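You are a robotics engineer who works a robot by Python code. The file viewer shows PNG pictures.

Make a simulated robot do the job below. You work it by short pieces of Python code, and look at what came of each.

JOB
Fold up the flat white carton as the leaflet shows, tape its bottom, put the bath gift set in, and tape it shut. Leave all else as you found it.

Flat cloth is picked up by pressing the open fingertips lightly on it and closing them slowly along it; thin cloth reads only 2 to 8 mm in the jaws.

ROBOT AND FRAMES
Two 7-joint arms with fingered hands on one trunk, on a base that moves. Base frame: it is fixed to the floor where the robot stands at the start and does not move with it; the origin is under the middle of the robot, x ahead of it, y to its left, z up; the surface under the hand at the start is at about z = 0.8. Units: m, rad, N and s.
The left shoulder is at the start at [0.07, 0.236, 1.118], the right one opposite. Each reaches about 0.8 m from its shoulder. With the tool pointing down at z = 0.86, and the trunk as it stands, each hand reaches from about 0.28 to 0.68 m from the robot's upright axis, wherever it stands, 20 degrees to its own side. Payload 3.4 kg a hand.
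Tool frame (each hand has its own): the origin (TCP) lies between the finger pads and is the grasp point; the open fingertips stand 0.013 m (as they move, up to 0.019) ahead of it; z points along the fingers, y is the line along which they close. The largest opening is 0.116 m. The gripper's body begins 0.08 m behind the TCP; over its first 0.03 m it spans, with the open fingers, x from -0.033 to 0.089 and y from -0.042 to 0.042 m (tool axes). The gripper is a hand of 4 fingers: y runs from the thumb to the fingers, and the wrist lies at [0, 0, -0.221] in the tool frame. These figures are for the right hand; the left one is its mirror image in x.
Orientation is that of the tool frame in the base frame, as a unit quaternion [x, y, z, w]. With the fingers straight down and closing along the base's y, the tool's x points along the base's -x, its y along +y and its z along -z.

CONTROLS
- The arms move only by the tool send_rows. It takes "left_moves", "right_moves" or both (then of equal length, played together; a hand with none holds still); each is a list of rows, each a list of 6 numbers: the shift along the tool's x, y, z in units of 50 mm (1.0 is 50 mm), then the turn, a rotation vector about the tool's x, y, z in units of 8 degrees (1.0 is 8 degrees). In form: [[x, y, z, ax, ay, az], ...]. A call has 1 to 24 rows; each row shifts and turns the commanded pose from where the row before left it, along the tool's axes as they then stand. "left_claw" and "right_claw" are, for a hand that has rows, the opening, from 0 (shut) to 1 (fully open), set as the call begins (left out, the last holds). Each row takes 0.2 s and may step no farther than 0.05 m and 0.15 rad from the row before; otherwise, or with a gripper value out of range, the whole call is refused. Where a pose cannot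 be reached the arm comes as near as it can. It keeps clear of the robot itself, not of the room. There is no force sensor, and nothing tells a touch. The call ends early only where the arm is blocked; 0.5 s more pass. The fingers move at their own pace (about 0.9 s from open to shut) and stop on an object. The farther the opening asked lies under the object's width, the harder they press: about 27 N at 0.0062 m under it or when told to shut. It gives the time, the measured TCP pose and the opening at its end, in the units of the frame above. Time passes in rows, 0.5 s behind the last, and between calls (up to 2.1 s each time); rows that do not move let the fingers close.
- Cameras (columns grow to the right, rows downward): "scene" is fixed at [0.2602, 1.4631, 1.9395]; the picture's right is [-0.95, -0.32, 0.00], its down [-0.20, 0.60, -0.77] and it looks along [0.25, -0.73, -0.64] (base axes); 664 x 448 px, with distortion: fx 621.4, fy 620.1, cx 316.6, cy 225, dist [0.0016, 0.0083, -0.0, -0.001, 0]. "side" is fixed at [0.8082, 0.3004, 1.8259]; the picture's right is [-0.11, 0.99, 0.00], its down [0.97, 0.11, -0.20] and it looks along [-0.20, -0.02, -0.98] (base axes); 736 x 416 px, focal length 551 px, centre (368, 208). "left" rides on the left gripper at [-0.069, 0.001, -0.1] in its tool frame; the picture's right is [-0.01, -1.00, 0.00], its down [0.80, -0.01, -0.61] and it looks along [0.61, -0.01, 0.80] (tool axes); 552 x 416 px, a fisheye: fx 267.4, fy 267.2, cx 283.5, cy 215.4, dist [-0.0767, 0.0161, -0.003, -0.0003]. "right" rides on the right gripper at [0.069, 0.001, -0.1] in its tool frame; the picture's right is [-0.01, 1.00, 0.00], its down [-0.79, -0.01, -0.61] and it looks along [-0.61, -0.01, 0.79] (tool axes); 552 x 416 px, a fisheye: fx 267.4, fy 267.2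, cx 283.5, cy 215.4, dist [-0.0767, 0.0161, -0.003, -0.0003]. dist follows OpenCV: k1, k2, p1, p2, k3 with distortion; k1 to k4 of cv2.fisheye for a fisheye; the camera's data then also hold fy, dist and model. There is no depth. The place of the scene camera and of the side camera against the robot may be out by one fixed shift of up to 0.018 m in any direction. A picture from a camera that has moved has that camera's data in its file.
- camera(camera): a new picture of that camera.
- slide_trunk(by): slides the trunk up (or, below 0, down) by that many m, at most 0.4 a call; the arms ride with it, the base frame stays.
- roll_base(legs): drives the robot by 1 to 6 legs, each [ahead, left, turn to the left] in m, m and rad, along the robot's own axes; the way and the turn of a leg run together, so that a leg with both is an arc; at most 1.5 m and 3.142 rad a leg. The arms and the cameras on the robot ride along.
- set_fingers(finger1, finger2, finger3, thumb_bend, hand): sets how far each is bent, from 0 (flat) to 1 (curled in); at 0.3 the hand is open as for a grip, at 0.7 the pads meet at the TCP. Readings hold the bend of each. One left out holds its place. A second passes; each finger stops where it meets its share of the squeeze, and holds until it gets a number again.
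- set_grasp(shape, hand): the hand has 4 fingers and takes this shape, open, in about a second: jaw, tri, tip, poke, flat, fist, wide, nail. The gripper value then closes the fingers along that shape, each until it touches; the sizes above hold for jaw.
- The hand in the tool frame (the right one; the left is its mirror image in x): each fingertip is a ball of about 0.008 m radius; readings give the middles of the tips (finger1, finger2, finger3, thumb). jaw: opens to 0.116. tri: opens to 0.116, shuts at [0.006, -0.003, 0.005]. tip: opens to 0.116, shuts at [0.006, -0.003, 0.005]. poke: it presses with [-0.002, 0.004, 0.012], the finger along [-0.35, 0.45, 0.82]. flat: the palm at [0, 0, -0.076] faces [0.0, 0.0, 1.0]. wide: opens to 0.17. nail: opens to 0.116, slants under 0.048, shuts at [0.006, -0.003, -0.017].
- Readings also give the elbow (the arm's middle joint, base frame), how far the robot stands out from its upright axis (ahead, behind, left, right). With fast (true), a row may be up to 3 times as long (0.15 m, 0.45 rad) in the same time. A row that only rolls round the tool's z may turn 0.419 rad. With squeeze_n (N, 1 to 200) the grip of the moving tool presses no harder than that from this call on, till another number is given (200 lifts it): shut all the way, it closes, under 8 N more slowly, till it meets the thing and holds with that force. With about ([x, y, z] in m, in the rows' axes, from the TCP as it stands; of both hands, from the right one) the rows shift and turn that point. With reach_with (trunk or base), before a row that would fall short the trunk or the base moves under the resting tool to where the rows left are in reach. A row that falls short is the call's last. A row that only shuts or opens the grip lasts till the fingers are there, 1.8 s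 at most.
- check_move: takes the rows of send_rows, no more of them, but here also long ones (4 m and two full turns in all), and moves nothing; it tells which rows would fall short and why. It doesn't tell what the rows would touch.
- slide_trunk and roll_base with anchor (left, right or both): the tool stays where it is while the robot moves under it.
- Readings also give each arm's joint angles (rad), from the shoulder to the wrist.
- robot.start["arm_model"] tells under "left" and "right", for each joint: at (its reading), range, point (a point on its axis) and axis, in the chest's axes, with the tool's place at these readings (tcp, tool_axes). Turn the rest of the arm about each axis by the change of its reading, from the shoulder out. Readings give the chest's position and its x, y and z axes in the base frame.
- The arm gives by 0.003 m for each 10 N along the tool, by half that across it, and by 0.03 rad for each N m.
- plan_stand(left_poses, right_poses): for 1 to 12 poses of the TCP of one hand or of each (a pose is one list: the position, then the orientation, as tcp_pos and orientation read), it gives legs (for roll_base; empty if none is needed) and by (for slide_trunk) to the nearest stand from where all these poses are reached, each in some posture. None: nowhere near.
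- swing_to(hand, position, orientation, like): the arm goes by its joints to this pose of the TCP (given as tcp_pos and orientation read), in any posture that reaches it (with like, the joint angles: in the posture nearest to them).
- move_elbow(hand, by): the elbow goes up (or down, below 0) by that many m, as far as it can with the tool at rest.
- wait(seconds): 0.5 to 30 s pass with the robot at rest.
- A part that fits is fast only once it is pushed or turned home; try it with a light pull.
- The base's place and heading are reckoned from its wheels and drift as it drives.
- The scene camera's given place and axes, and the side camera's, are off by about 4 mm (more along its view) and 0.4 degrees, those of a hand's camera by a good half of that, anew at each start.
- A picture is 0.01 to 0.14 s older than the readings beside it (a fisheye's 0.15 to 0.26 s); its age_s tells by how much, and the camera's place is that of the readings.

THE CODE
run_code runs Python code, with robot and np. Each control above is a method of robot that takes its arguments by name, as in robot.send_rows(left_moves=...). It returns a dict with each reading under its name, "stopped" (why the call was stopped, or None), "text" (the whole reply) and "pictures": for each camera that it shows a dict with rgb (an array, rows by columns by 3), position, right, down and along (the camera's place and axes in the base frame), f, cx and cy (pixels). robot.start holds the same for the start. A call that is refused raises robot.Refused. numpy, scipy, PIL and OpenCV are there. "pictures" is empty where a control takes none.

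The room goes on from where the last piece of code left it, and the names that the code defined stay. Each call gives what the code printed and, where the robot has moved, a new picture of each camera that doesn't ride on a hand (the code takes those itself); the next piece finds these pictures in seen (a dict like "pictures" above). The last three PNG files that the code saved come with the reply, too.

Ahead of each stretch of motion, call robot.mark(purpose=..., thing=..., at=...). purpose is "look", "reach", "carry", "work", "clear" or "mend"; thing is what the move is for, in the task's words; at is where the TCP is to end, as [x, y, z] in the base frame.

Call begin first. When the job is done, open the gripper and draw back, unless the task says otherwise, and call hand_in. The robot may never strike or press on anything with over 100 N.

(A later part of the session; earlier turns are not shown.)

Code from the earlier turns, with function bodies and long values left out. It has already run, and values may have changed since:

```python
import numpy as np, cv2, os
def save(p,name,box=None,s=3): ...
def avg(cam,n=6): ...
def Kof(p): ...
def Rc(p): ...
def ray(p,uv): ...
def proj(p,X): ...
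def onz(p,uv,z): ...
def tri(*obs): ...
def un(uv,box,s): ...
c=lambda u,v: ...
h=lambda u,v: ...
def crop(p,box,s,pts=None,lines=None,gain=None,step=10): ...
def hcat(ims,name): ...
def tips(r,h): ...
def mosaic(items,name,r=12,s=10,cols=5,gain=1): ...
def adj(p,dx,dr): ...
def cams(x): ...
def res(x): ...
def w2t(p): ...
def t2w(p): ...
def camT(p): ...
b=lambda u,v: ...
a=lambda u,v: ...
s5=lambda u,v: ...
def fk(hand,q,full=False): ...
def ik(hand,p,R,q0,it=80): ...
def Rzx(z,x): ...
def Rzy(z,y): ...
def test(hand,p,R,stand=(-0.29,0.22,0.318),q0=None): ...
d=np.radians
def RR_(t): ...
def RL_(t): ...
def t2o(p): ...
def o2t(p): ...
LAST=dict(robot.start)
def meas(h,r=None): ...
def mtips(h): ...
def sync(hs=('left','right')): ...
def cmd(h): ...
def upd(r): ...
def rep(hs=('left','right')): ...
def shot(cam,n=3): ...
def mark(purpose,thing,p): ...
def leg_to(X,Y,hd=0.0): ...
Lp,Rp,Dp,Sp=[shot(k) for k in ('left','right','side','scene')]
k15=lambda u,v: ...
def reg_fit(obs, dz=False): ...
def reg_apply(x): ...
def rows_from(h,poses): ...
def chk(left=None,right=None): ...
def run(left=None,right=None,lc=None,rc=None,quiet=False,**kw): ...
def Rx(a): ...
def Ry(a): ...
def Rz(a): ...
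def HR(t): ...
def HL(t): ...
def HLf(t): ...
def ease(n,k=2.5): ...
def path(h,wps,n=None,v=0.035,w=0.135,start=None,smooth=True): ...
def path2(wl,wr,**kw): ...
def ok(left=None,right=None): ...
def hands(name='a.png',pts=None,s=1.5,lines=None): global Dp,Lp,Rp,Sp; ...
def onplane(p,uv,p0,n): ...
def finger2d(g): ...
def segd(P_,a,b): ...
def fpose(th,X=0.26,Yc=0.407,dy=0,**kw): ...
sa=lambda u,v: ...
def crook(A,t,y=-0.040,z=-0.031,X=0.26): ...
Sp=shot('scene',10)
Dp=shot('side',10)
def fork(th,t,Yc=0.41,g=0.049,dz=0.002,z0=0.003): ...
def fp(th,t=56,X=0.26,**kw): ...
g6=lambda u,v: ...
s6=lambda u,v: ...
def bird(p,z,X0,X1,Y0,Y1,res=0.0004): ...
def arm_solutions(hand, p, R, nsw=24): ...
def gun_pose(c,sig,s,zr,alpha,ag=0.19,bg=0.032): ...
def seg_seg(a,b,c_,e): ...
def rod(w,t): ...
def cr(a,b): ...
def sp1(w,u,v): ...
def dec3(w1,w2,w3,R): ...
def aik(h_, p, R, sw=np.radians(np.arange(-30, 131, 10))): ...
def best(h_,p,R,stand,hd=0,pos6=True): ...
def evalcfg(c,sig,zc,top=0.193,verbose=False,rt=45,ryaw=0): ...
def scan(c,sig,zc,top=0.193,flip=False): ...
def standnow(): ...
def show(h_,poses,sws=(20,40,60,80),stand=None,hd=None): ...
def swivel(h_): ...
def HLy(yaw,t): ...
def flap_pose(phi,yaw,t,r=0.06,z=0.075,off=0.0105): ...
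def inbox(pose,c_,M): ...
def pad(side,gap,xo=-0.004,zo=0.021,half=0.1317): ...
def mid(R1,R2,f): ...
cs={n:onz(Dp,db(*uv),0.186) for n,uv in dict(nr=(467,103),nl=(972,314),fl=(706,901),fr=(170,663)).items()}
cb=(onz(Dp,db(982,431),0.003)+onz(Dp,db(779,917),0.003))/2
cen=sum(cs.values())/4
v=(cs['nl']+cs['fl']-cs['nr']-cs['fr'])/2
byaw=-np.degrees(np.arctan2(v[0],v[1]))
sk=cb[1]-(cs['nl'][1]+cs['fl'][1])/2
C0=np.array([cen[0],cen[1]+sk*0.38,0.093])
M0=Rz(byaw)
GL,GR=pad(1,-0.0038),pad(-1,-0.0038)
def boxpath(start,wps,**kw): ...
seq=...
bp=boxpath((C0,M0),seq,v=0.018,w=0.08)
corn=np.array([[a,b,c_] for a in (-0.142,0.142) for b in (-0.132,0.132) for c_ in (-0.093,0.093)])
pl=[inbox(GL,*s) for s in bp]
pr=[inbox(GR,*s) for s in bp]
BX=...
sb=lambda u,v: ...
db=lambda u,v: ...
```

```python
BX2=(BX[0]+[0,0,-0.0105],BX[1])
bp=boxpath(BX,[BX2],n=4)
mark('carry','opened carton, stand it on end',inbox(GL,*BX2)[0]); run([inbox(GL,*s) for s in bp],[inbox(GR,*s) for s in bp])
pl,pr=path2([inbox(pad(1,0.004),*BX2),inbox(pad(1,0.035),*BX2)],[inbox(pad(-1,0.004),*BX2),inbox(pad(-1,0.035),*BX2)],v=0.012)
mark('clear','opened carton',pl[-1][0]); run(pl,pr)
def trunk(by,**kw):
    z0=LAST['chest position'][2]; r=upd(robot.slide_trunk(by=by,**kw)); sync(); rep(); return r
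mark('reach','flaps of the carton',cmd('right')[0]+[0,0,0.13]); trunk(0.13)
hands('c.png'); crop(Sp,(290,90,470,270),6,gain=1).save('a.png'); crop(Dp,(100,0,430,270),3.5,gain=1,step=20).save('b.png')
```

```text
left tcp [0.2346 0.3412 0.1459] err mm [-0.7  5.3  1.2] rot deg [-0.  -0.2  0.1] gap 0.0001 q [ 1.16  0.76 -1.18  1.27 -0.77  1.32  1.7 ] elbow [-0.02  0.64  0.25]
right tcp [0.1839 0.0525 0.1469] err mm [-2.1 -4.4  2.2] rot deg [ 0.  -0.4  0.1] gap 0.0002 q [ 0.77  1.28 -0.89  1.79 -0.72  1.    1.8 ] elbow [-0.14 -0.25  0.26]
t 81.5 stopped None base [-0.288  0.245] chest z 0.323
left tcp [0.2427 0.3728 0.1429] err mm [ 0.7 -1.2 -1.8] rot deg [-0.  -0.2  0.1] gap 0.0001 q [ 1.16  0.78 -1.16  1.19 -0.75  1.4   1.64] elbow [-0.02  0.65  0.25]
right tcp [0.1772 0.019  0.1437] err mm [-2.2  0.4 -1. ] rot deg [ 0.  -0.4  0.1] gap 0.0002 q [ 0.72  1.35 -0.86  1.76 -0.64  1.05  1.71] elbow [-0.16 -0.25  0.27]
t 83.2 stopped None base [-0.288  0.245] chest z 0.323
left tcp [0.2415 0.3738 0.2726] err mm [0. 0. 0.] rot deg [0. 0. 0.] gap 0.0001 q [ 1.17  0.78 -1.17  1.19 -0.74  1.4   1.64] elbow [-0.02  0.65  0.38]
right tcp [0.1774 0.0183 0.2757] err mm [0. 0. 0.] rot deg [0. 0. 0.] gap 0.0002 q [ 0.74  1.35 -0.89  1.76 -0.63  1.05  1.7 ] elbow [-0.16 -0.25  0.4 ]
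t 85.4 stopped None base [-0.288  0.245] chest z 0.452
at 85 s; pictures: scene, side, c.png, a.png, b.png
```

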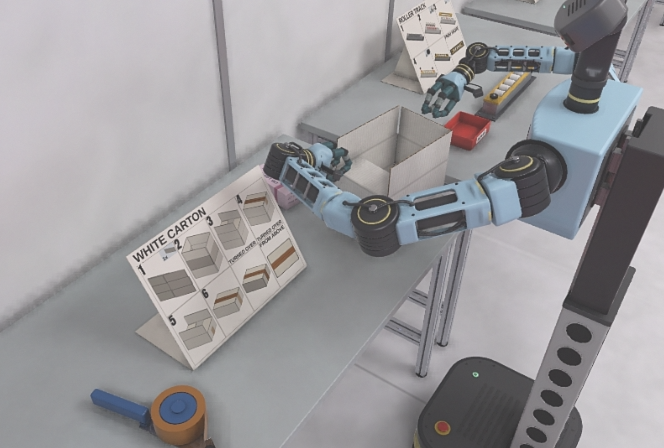

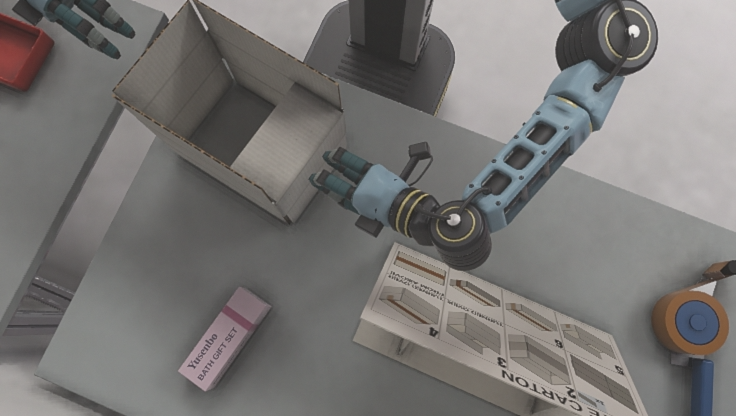

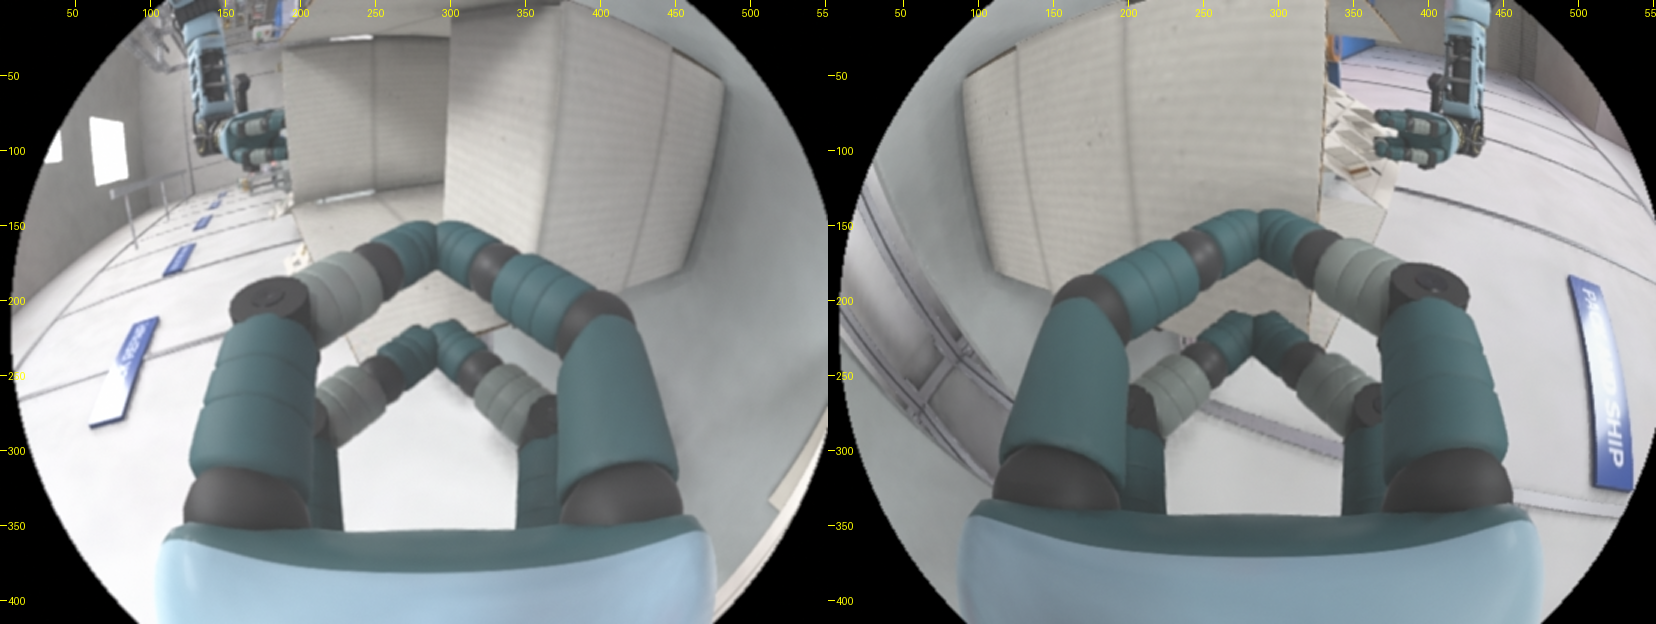

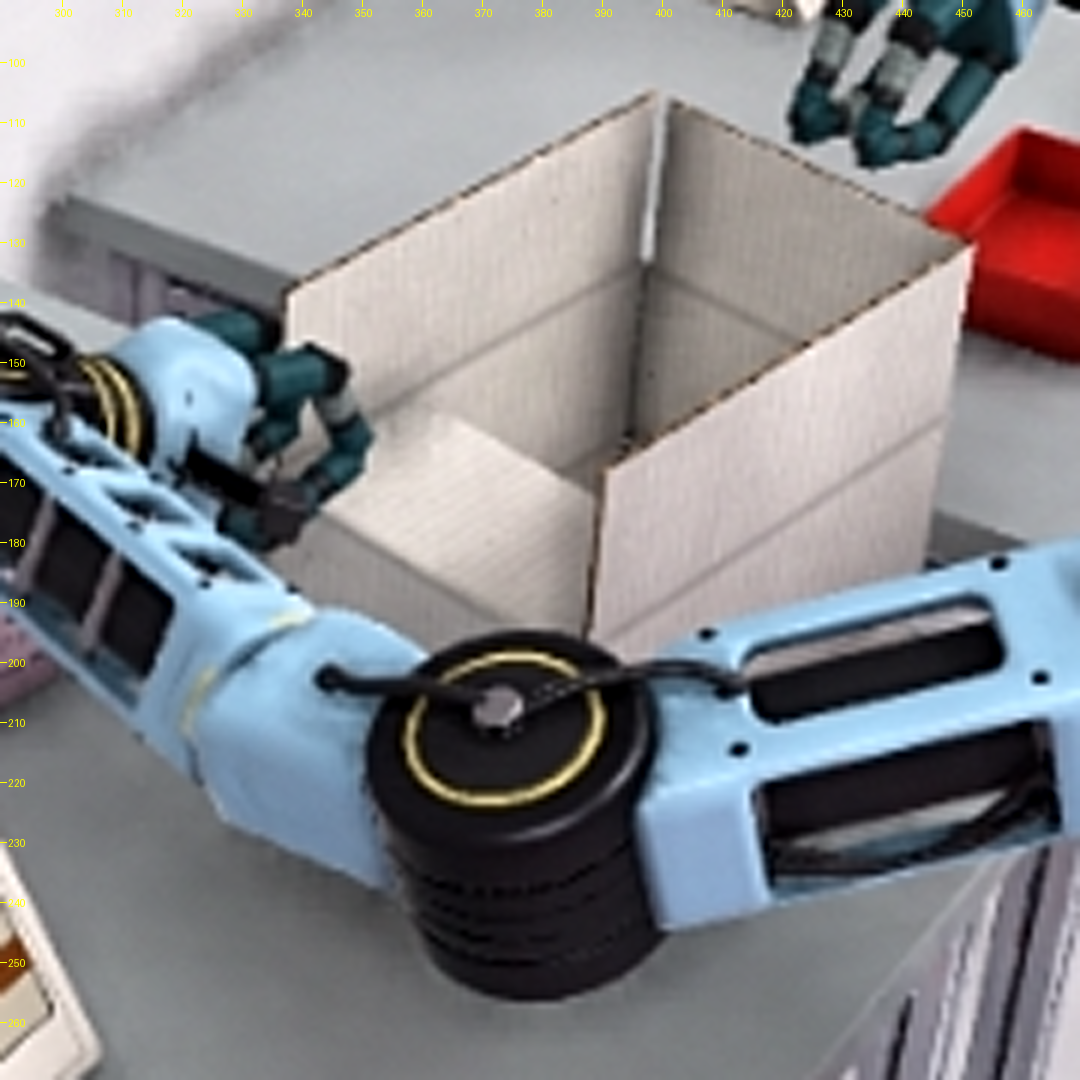

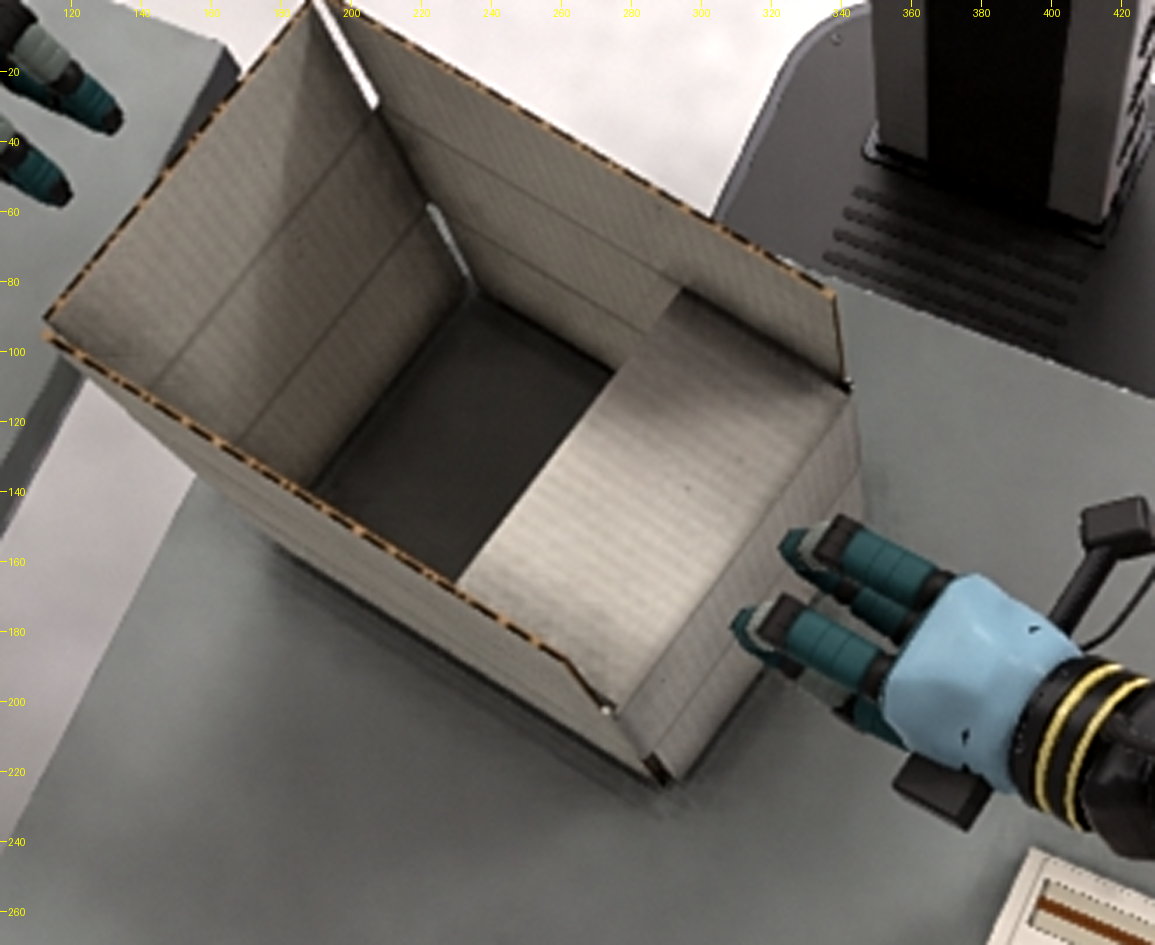

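```python
sb=lambda u,v:un((u,v),(290,90),6); db=lambda u,v:un((u,v),(100,0),3.5)
T={}
T['nl']=tri((Sp,sb(608,471)),(Dp,db(834,295)))[0]
T['fl']=tri((Sp,sb(288,290)),(Dp,db(567,659)))[0]
T['fr']=tri((Sp,sb(655,92)),(Dp,db(47,335)))[0]
T['fr_s']=tri((Sp,sb(670,100)),(Dp,db(47,318)))[0]
T['nr']=onz(Sp,sb(972,242),0.283)
T['hnr']=onz(Dp,db(376,108),0.19);T['hnl']=onz(Dp,db(848,386),0.19);T['hfl']=onz(Dp,db(608,709),0.19);T['hfr']=onz(Sp,sb(648,262),0.19)
for k in T: print(k,T[k])
ang=lambda v:np.degrees(np.arctan2(v[1],v[0]))
print(ang(T['fl']-T['fr']),ang(T['hnl']-T['hnr']),ang(T['fl']-T['nl']),ang(T['hfl']-T['hnl']),np.linalg.norm(T['fl']-T['nl']))
print(onz(Rp,k15(1328-828,5),0.283),onz(Rp,k15(1322-828,215),0.283))
```

```text
nl [0.1181 0.3427 0.2815]
fl [0.2978 0.3056 0.2838]
fr [0.2555 0.0557 0.2822]
fr_s [0.2488 0.0509 0.2785]
nr [0.0748 0.0957 0.283 ]
hnr [0.0776 0.0885 0.19  ]
hnl [0.1205 0.3455 0.19  ]
hfl [0.2982 0.3064 0.19  ]
hfr [0.2517 0.053  0.19  ]
80.39458811109002 80.52246138511127 -11.66898899069476 -12.409512770308954 0.18349329983485912
[0.0911 0.069  0.283 ] [0.1662 0.0577 0.283 ]
at 85 s; pictures: none, as the robot has not moved
```

```python
def uv_(a): return np.array([np.cos(d(a)),np.sin(d(a)),0])
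ZZ=np.array([0,0,1.])
def sflap(H,ua,phi,t,g=0.039,r=0.066,side=0.014,hand='right'):
    # H hinge middle, ua: heading of the inward normal; the inner fingertips touch the flap
    u=uv_(ua); e=np.sin(d(phi))*u+np.cos(d(phi))*ZZ; n=-np.cos(d(phi))*u+np.sin(d(phi))*ZZ
    R=Rz(ua-90)@HR(t) if hand=='right' else Rz(ua+90)@HL(t)
    far=-R[:,0] if hand=='right' else R[:,0]
    return np.array(H)+side*far+r*e+0.0105*n-g*R[:,1]-0.005*R[:,2],R
HRt=np.array([0.1647,0.0707,0.189]); uL=uv_(80.4)
PIN=np.array([0.1065,0.277,0.256]); RPIN=Rzx(-uL*np.cos(d(70))-ZZ*np.sin(d(70)),-uL)
pre=sflap(HRt,78,-12,62,r=0.07)
p,R=cmd('left')
wl=[(np.array([0.19,0.37,0.33]),mid(R,RPIN,0.45)),(PIN-0.075*RPIN[:,2],RPIN),(PIN-0.04*RPIN[:,2],RPIN)]
wr=[(pre[0]+[0,-0.01,0.005],mid(cmd('right')[1],pre[1],0.7)),pre]
pl,pr=path2(wl,wr,v=0.03)
show('left',wl,(60,80,100));show('right',[pre,sflap(HRt,78,45,75),sflap(HRt,78,90,90),sflap(HRt,78,131,90,r=0.08)],(60,80,100))
if ok(pl,pr):
    mark('reach','flaps of the carton',pl[-1][0]); run(pl,pr,lc=0.35,rc=0.535)
    hands('c.png',lines=[(T['nl'],T['nr']),(T['hnr'],T['hfr'])])
```

```text
[0.19 0.37 0.33] 60:(1.4|2.0 -1.7 -1.8) 60:(1.4|-1.2 1.7 1.4) 80:(1.4|2.3 -1.5 -1.9) 80:(1.4|-0.9 1.5 1.3) 100:(1.4|2.5 -1.4 -2.0) 100:(1.4|-0.6 1.4 1.1)
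[0.111 0.302 0.326] 60:(2.0|1.6 -1.8 -2.0) 60:(2.0|-1.5 1.8 1.1) 80:(2.0|1.8 -1.5 -2.1) 80:(2.0|-1.3 1.5 1.1) 100:(2.0|2.0 -1.3 -2.2) 100:(2.0|-1.1 1.3 1.0)
[0.109 0.29  0.294] 60:(2.0|1.5 -1.8 -2.0) 60:(2.0|-1.6 1.8 1.1) 80:(2.0|1.7 -1.5 -2.0) 80:(2.0|-1.4 1.5 1.1) 100:(2.0|2.0 -1.2 -2.1) 100:(2.0|-1.2 1.2 1.0)
[0.166 0.008 0.241] 60:(1.9|1.5 -1.6 -0.7) 60:(1.9|-1.6 1.6 2.4) 80:(1.9|1.8 -1.3 -0.8) 80:(1.9|-1.4 1.3 2.4) 100:(1.9|2.0 -1.1 -0.9) 100:(1.9|-1.1 1.1 2.3)
[0.178 0.068 0.238] 60:(1.9|1.4 -1.7 -0.5) 60:(1.9|-1.8 1.7 2.6) 80:(1.9|1.6 -1.5 -0.5) 80:(1.9|-1.6 1.5 2.7) 100:(1.9|1.8 -1.2 -0.5) 100:(1.9|-1.3 1.2 2.6)
[0.184 0.094 0.205] 60:(1.7|1.1 -1.9 -0.4) 60:(1.7|-2.0 1.9 2.7) 80:(1.7|1.4 -1.7 -0.3) 80:(1.7|-1.7 1.7 2.8) 100:(1.7|1.6 -1.4 -0.3) 100:(1.7|-1.5 1.4 2.8)
[0.184 0.095 0.149] 60:(1.7|1.1 -1.8 -0.5) 60:(1.7|-2.1 1.8 2.7) 80:(1.7|1.3 -1.6 -0.4) 80:(1.7|-1.8 1.6 2.8) 100:(1.7|1.6 -1.3 -0.3) 100:(1.7|-1.6 1.3 2.8)
left tcp [0.1096 0.2902 0.2952] err mm [ 0.8 -0.3  1.6] rot deg [-0.1  0.4  0.1] gap 0.0402 q [ 1.42  0.71 -1.24  1.99 -1.42  1.51  1.11] elbow [0.   0.64 0.43]
right tcp [0.1657 0.0078 0.2414] err mm [0.1 0.2 0. ] rot deg [ 0.2  0.2 -0.3] gap 0.0616 q [ 1.01  1.25 -0.97  1.93 -1.38  1.32  2.38] elbow [-0.12 -0.25  0.41]
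t 89.9 stopped None base [-0.288  0.245] chest z 0.451
at 90 s; pictures: scene, side, c.png
```

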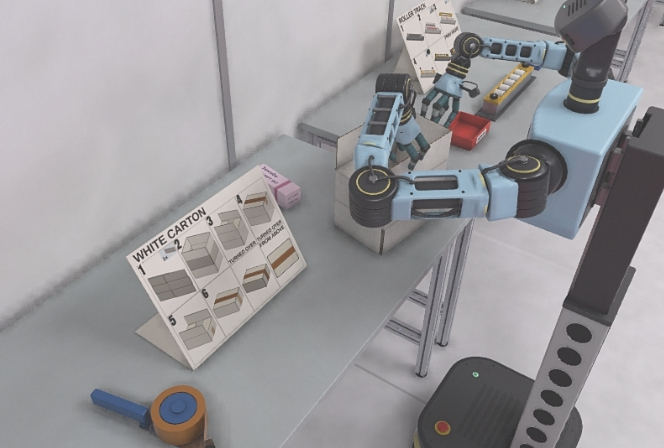

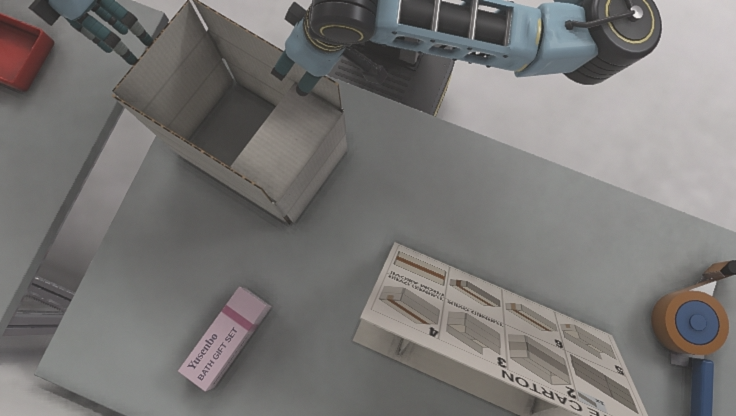

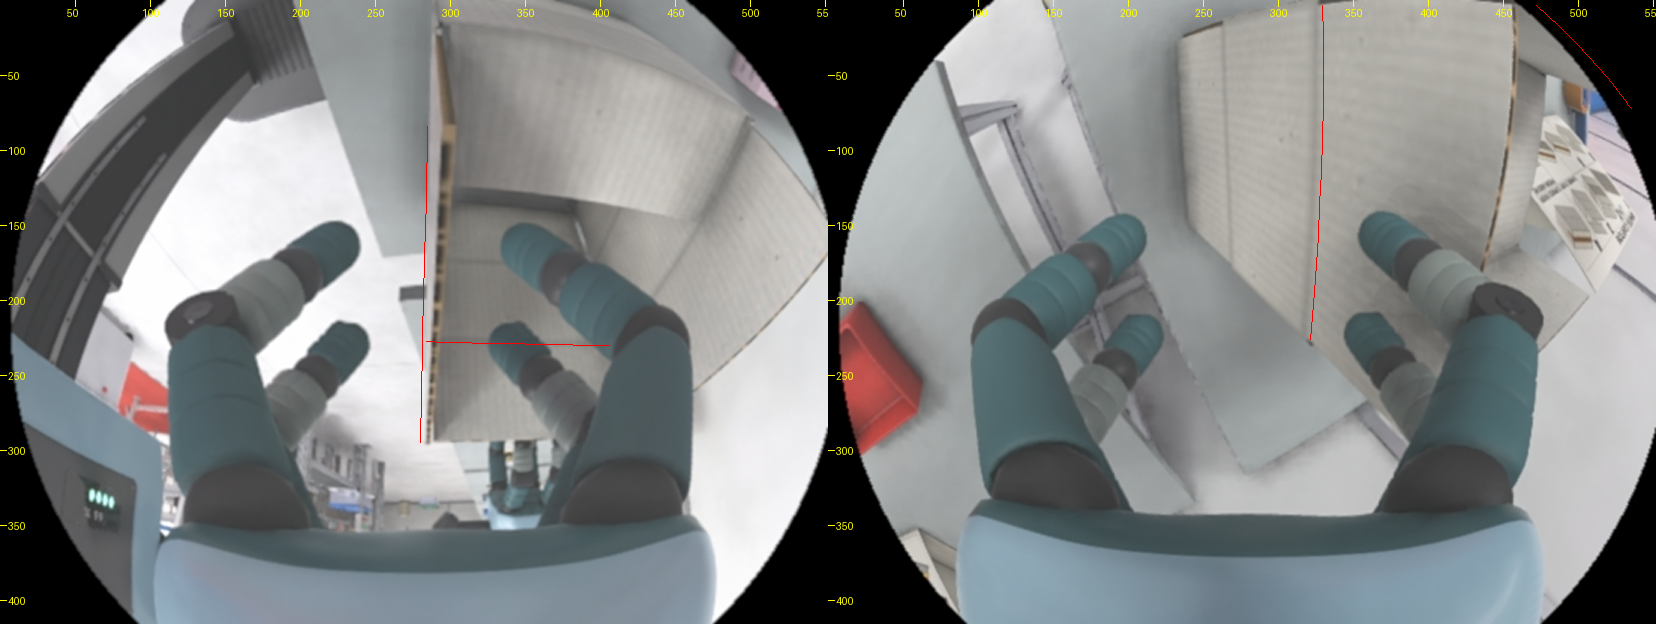

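```python
nf=uv_(-9.6); PIN=PIN+0.0062*nf
pl=path('left',[(PIN,RPIN)],v=0.02)
mark('reach','long flap of the carton',PIN); run(pl,quiet=True); run([pl[-1]]*2,lc=0.0,squeeze_n=15)
HRt=np.array([0.1685,0.0695,0.188])
wr=[sflap(HRt,78,ph,t,r=r_) for ph,t,r_ in ((0,64,0.068),(25,70,0.066),(50,77,0.066),(72,83,0.066),(92,88,0.066),(112,90,0.069),(129,90,0.078))]
pr=path('right',wr,v=0.014,w=0.06)
if ok(None,pr):
    mark('work','fold in the short flap',pr[-1][0]); run(None,pr); rep(['left'])
    hands('c.png'); crop(Sp,(290,90,470,270),6,gain=1).save('a.png'); crop(Dp,(100,0,430,270),3.5,gain=1,step=20).save('b.png')
```

```text
left tcp [0.1131 0.2745 0.2563] err mm [ 0.5 -1.5  0.3] rot deg [0.  0.3 0.1] gap 0.0012 q [ 1.37  0.68 -1.3   1.97 -1.51  1.45  1.11] elbow [0.01 0.63 0.41]
t 93.4 stopped None base [-0.288  0.245] chest z 0.451
right tcp [0.1888 0.097  0.154 ] err mm [0.7 2.8 1.9] rot deg [ 0.1  0.  -0.1] gap 0.0625 q [ 1.16  0.67 -1.29  1.71 -1.88  1.62  2.77] elbow [-0.01 -0.14  0.37]
t 97.0 stopped None base [-0.288  0.245] chest z 0.452
left tcp [0.1131 0.2775 0.257 ] err mm [0.5 1.5 1. ] rot deg [0.1 0.4 0.2] gap 0.0011 q [ 1.37  0.68 -1.3   1.97 -1.51  1.45  1.11] elbow [0.01 0.63 0.41]
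t 97.0 stopped None base [-0.288  0.245] chest z 0.452
at 97 s; pictures: scene, side, c.png, a.png, b.png
```

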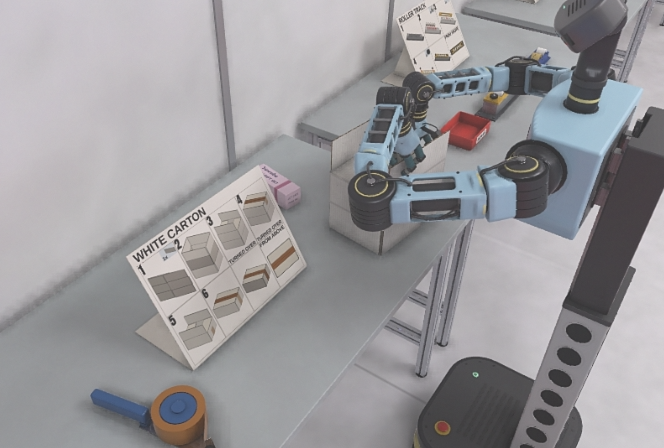

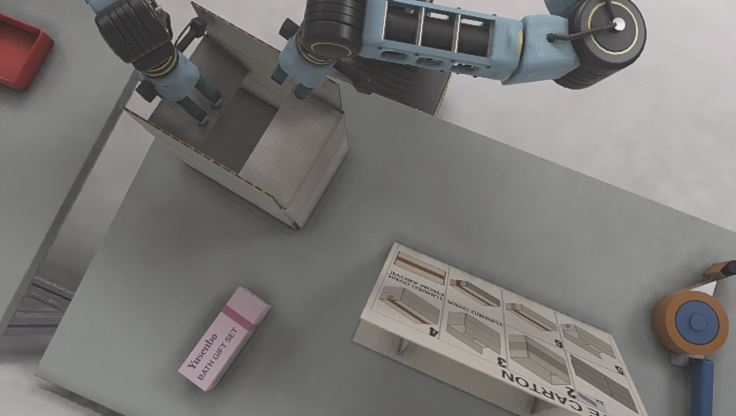

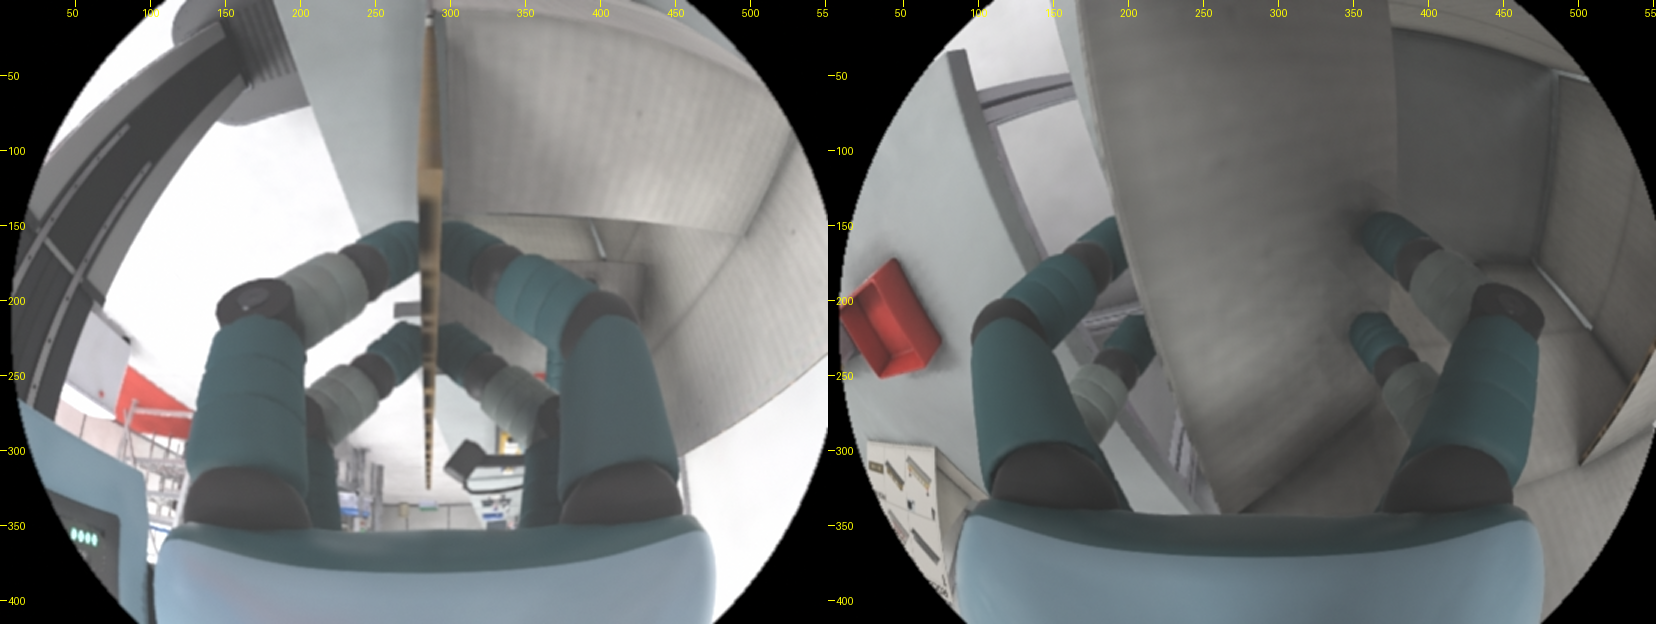

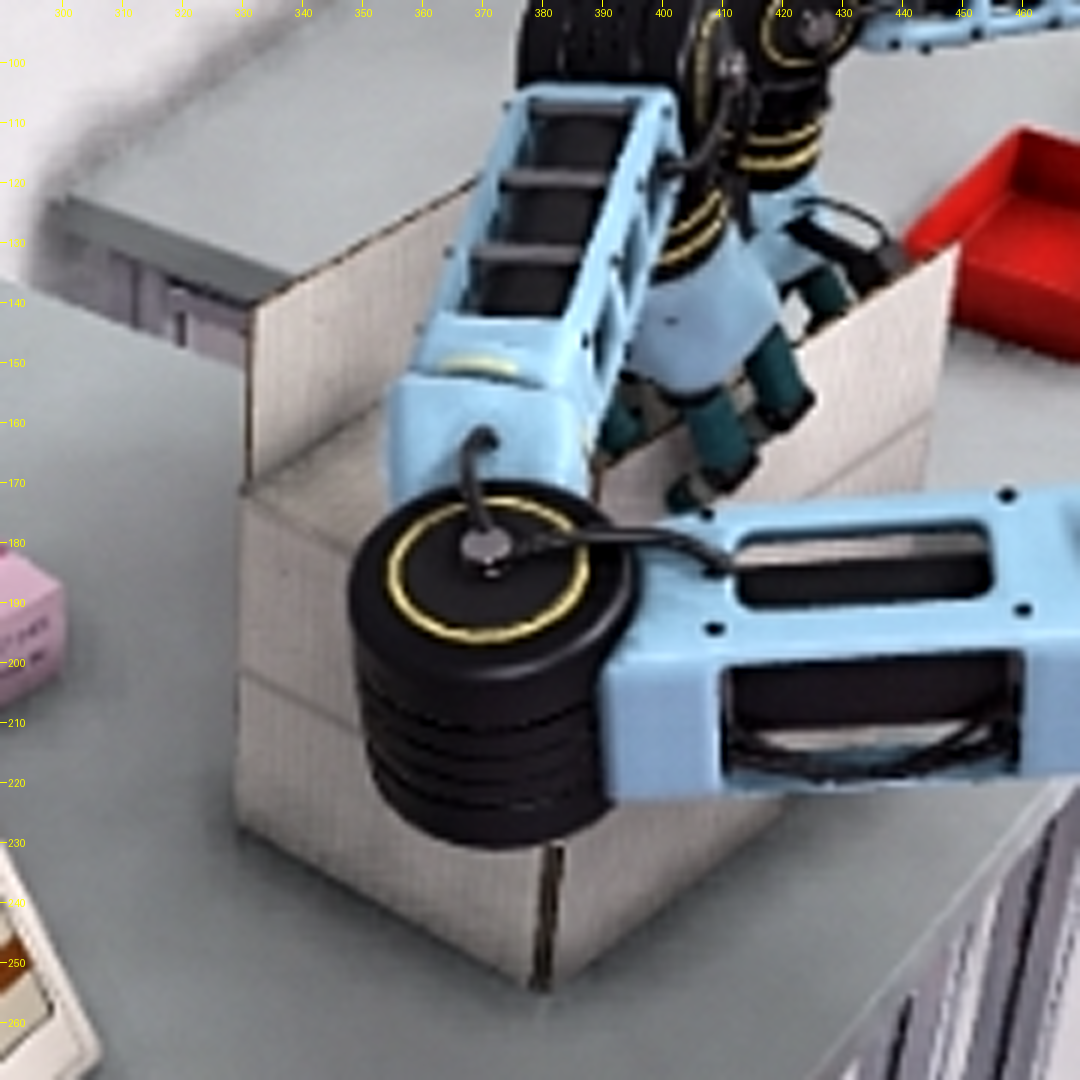

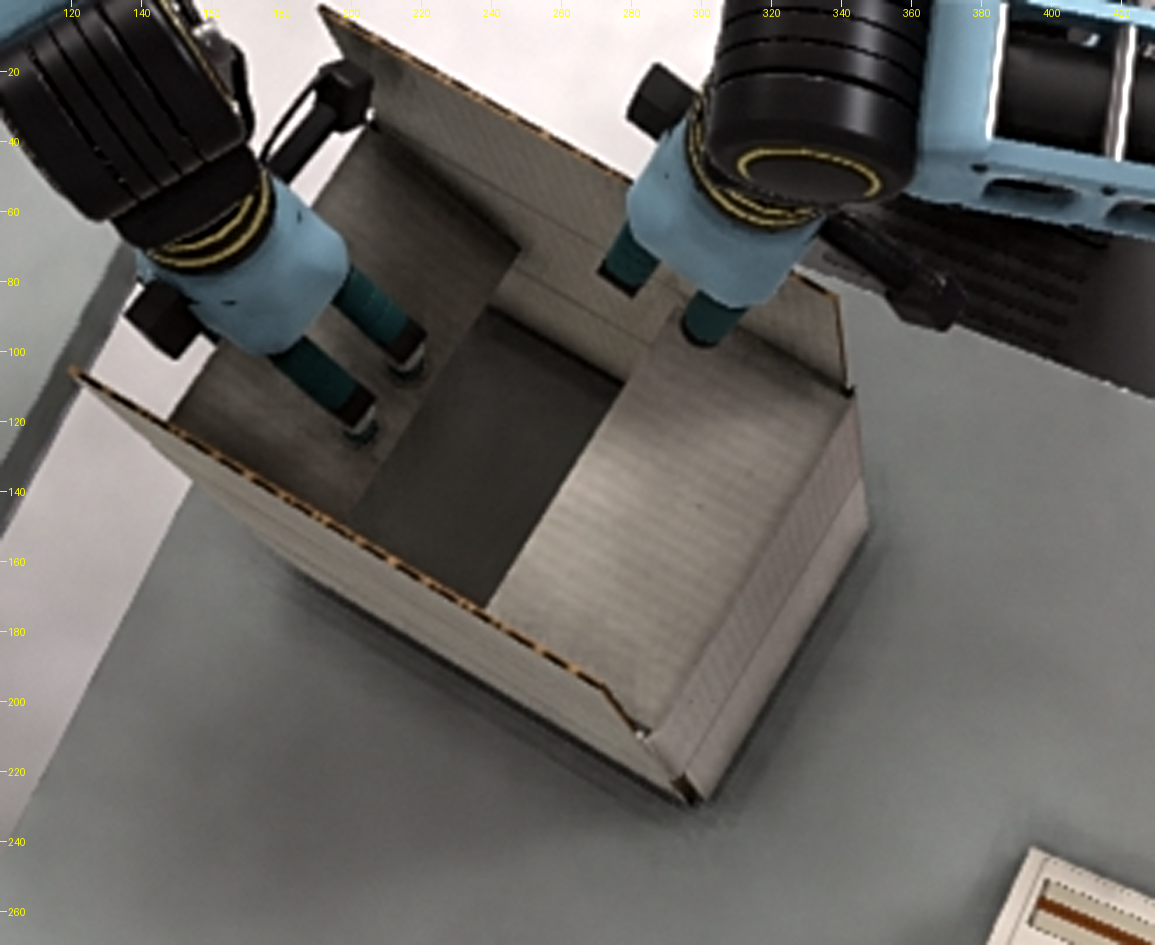

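```python
a_=onz(Dp,db(372,124),0.19); b_=onz(Dp,db(168,420),0.19); print(a_,b_,ang(b_-a_)); print(onz(Dp,db(850,390),0.192),onz(Dp,db(644,735),0.192),onz(Dp,db(72,370),0.283),onz(Dp,db(603,686),0.283))
print(mtips('right'))
p,R=meas('right')
for uv in ((1085-828,60),(1115-828,205),(1160-828,370),(1225-828,510)): print(onz(Rp,k15(*uv),0.189))
```

```text
[0.0857 0.0903 0.19  ] [0.2519 0.0682 0.19  ] -7.560140202864275
[0.1227 0.3475 0.192 ] [0.3031 0.3262 0.192 ] [0.265  0.0723 0.283 ] [0.3028 0.3234 0.283 ]
[[0.1789 0.1401 0.1496]
 [0.2168 0.1321 0.149 ]
 [0.1988 0.0553 0.1481]
 [0.1614 0.0633 0.1497]]
[0.1084 0.0849 0.189 ]
[0.1357 0.0818 0.189 ]
[0.1747 0.0762 0.189 ]
[0.2472 0.0709 0.189 ]
at 97 s; pictures: none, as the robot has not moved
```

```python
Hh=np.array([0.1695,0.0785,0.189]); u=uv_(83); w_=uv_(-7); Rv=Rz(-7)@HR(90)
p1=Hh+0.019*w_+0.0185*u+ZZ*(-0.049); p2=Hh+0.019*w_+0.0068*u+ZZ*(-0.058)
mark('work','fold in the short flap',p2)
run(None,path('right',[(p1,Rv)],n=3),rc=0.36)
run(None,path('right',[(p2,Rv)],n=3)+[(p2,Rv)]*2,rc=0.16); rep(['left']); print(mtips('right'))
hands('c.png'); crop(Dp,(100,0,430,270),3.5,gain=1,step=20).save('b.png')
```

```text
right tcp [0.1898 0.0948 0.1405] err mm [-0.8  0.3  0.5] rot deg [-0.1  0.3  0. ] gap 0.0412 q [ 1.15  0.66 -1.31  1.68 -1.9   1.6   2.66] elbow [-0.01 -0.14  0.37]
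t 98.3 stopped None base [-0.288  0.245] chest z 0.452
right tcp [0.1884 0.0828 0.1347] err mm [-0.8 -0.1  3.7] rot deg [-0.1  0.1 -0.2] gap 0.022 q [ 1.14  0.7  -1.31  1.69 -1.9   1.58  2.64] elbow [-0.01 -0.15  0.36]
t 100.0 stopped None base [-0.288  0.245] chest z 0.45
left tcp [0.1125 0.2783 0.2565] err mm [-0.1  2.3  0.5] rot deg [0.3 0.4 0.3] gap 0.001 q [ 1.37  0.68 -1.3   1.97 -1.5   1.45  1.11] elbow [0.01 0.63 0.41]
t 100.0 stopped None base [-0.288  0.245] chest z 0.45
[[0.17   0.0968 0.1342]
 [0.208  0.0915 0.134 ]
 [0.2057 0.0707 0.1336]
 [0.1682 0.0737 0.1339]]
at 100 s; pictures: scene, side, c.png, b.png
```

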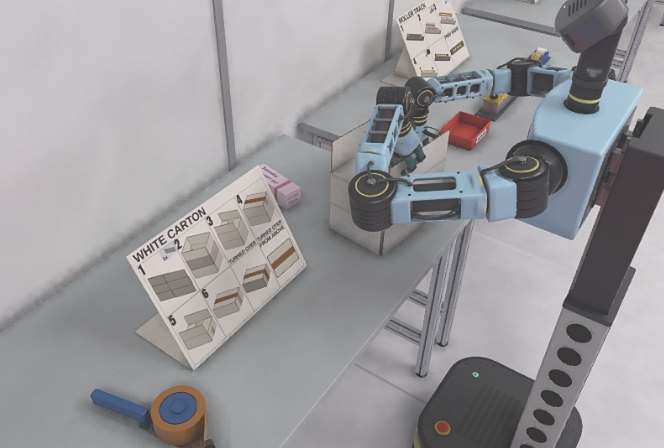

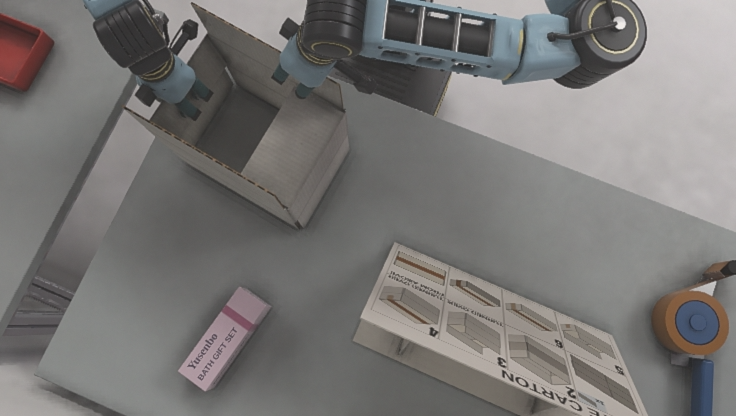

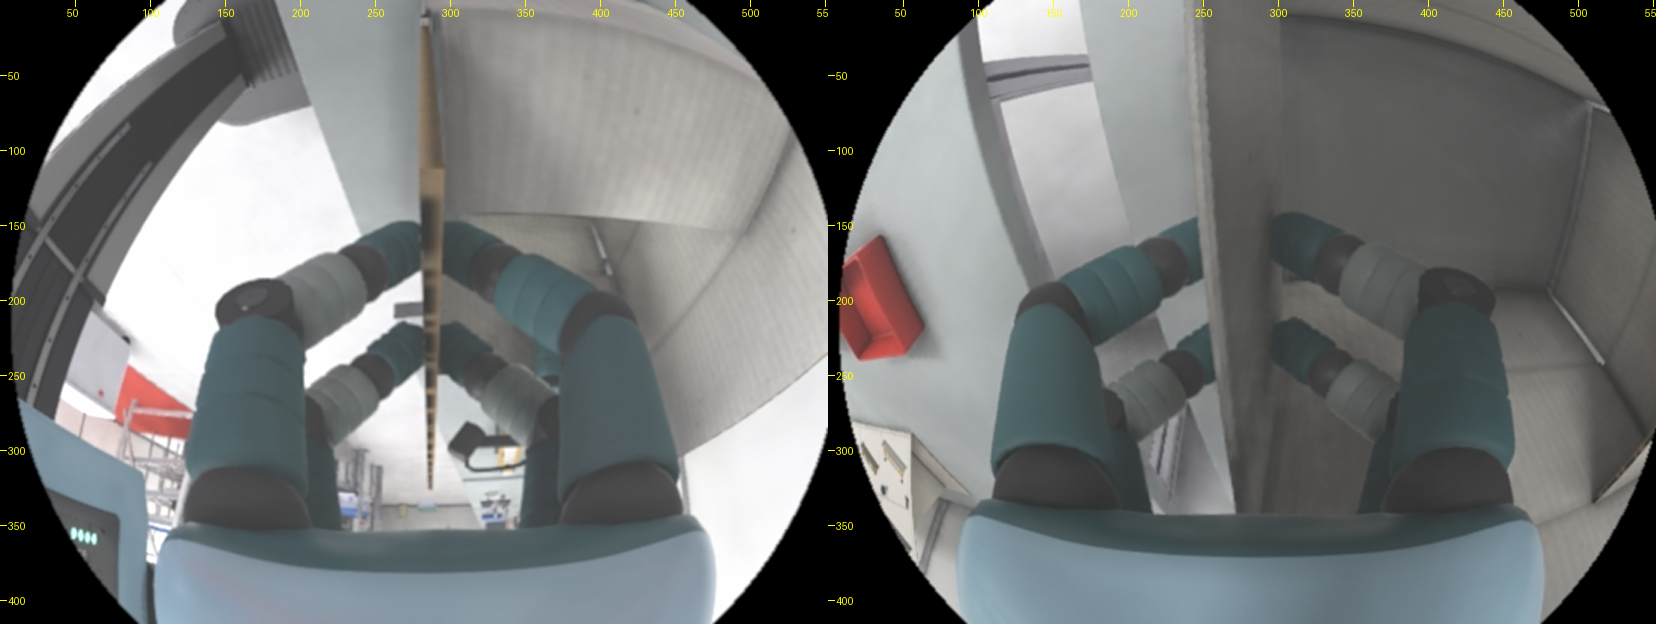

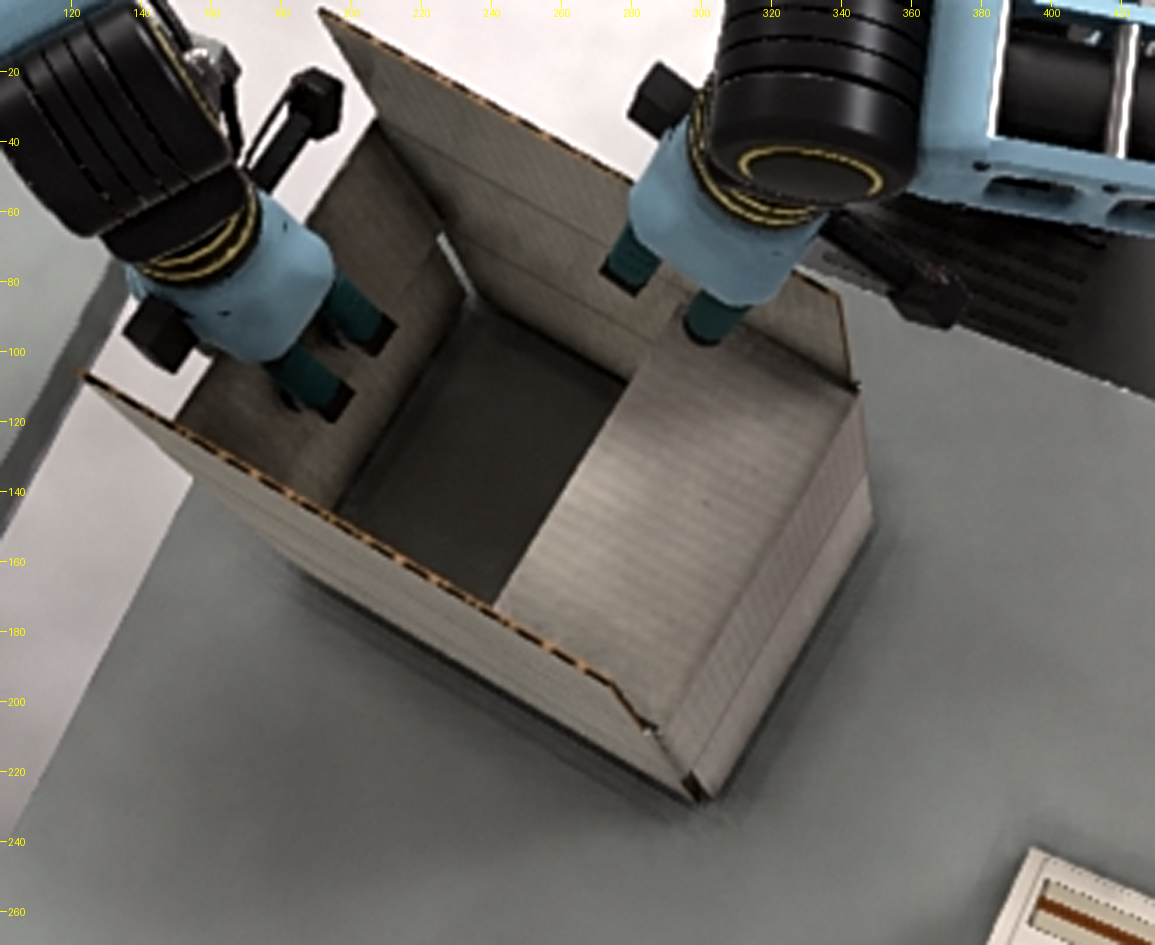

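```python
hands('a.png')
hcat([crop(Dp,(0,0,736,416),1.3,step=50),crop(Sp,(0,0,664,448),1.2,step=50)],'b.png')
rep()
```

```text
left tcp [0.1125 0.2783 0.2565] err mm [-0.1  2.3  0.5] rot deg [0.3 0.4 0.3] gap 0.001 q [ 1.37  0.68 -1.3   1.97 -1.5   1.45  1.11] elbow [0.01 0.63 0.41]
right tcp [0.1884 0.0828 0.1347] err mm [-0.8 -0.1  3.7] rot deg [-0.1  0.1 -0.2] gap 0.022 q [ 1.14  0.7  -1.31  1.69 -1.9   1.58  2.64] elbow [-0.01 -0.15  0.36]
t 100.0 stopped None base [-0.288  0.245] chest z 0.45
at 100 s; pictures: a.png, b.png
```

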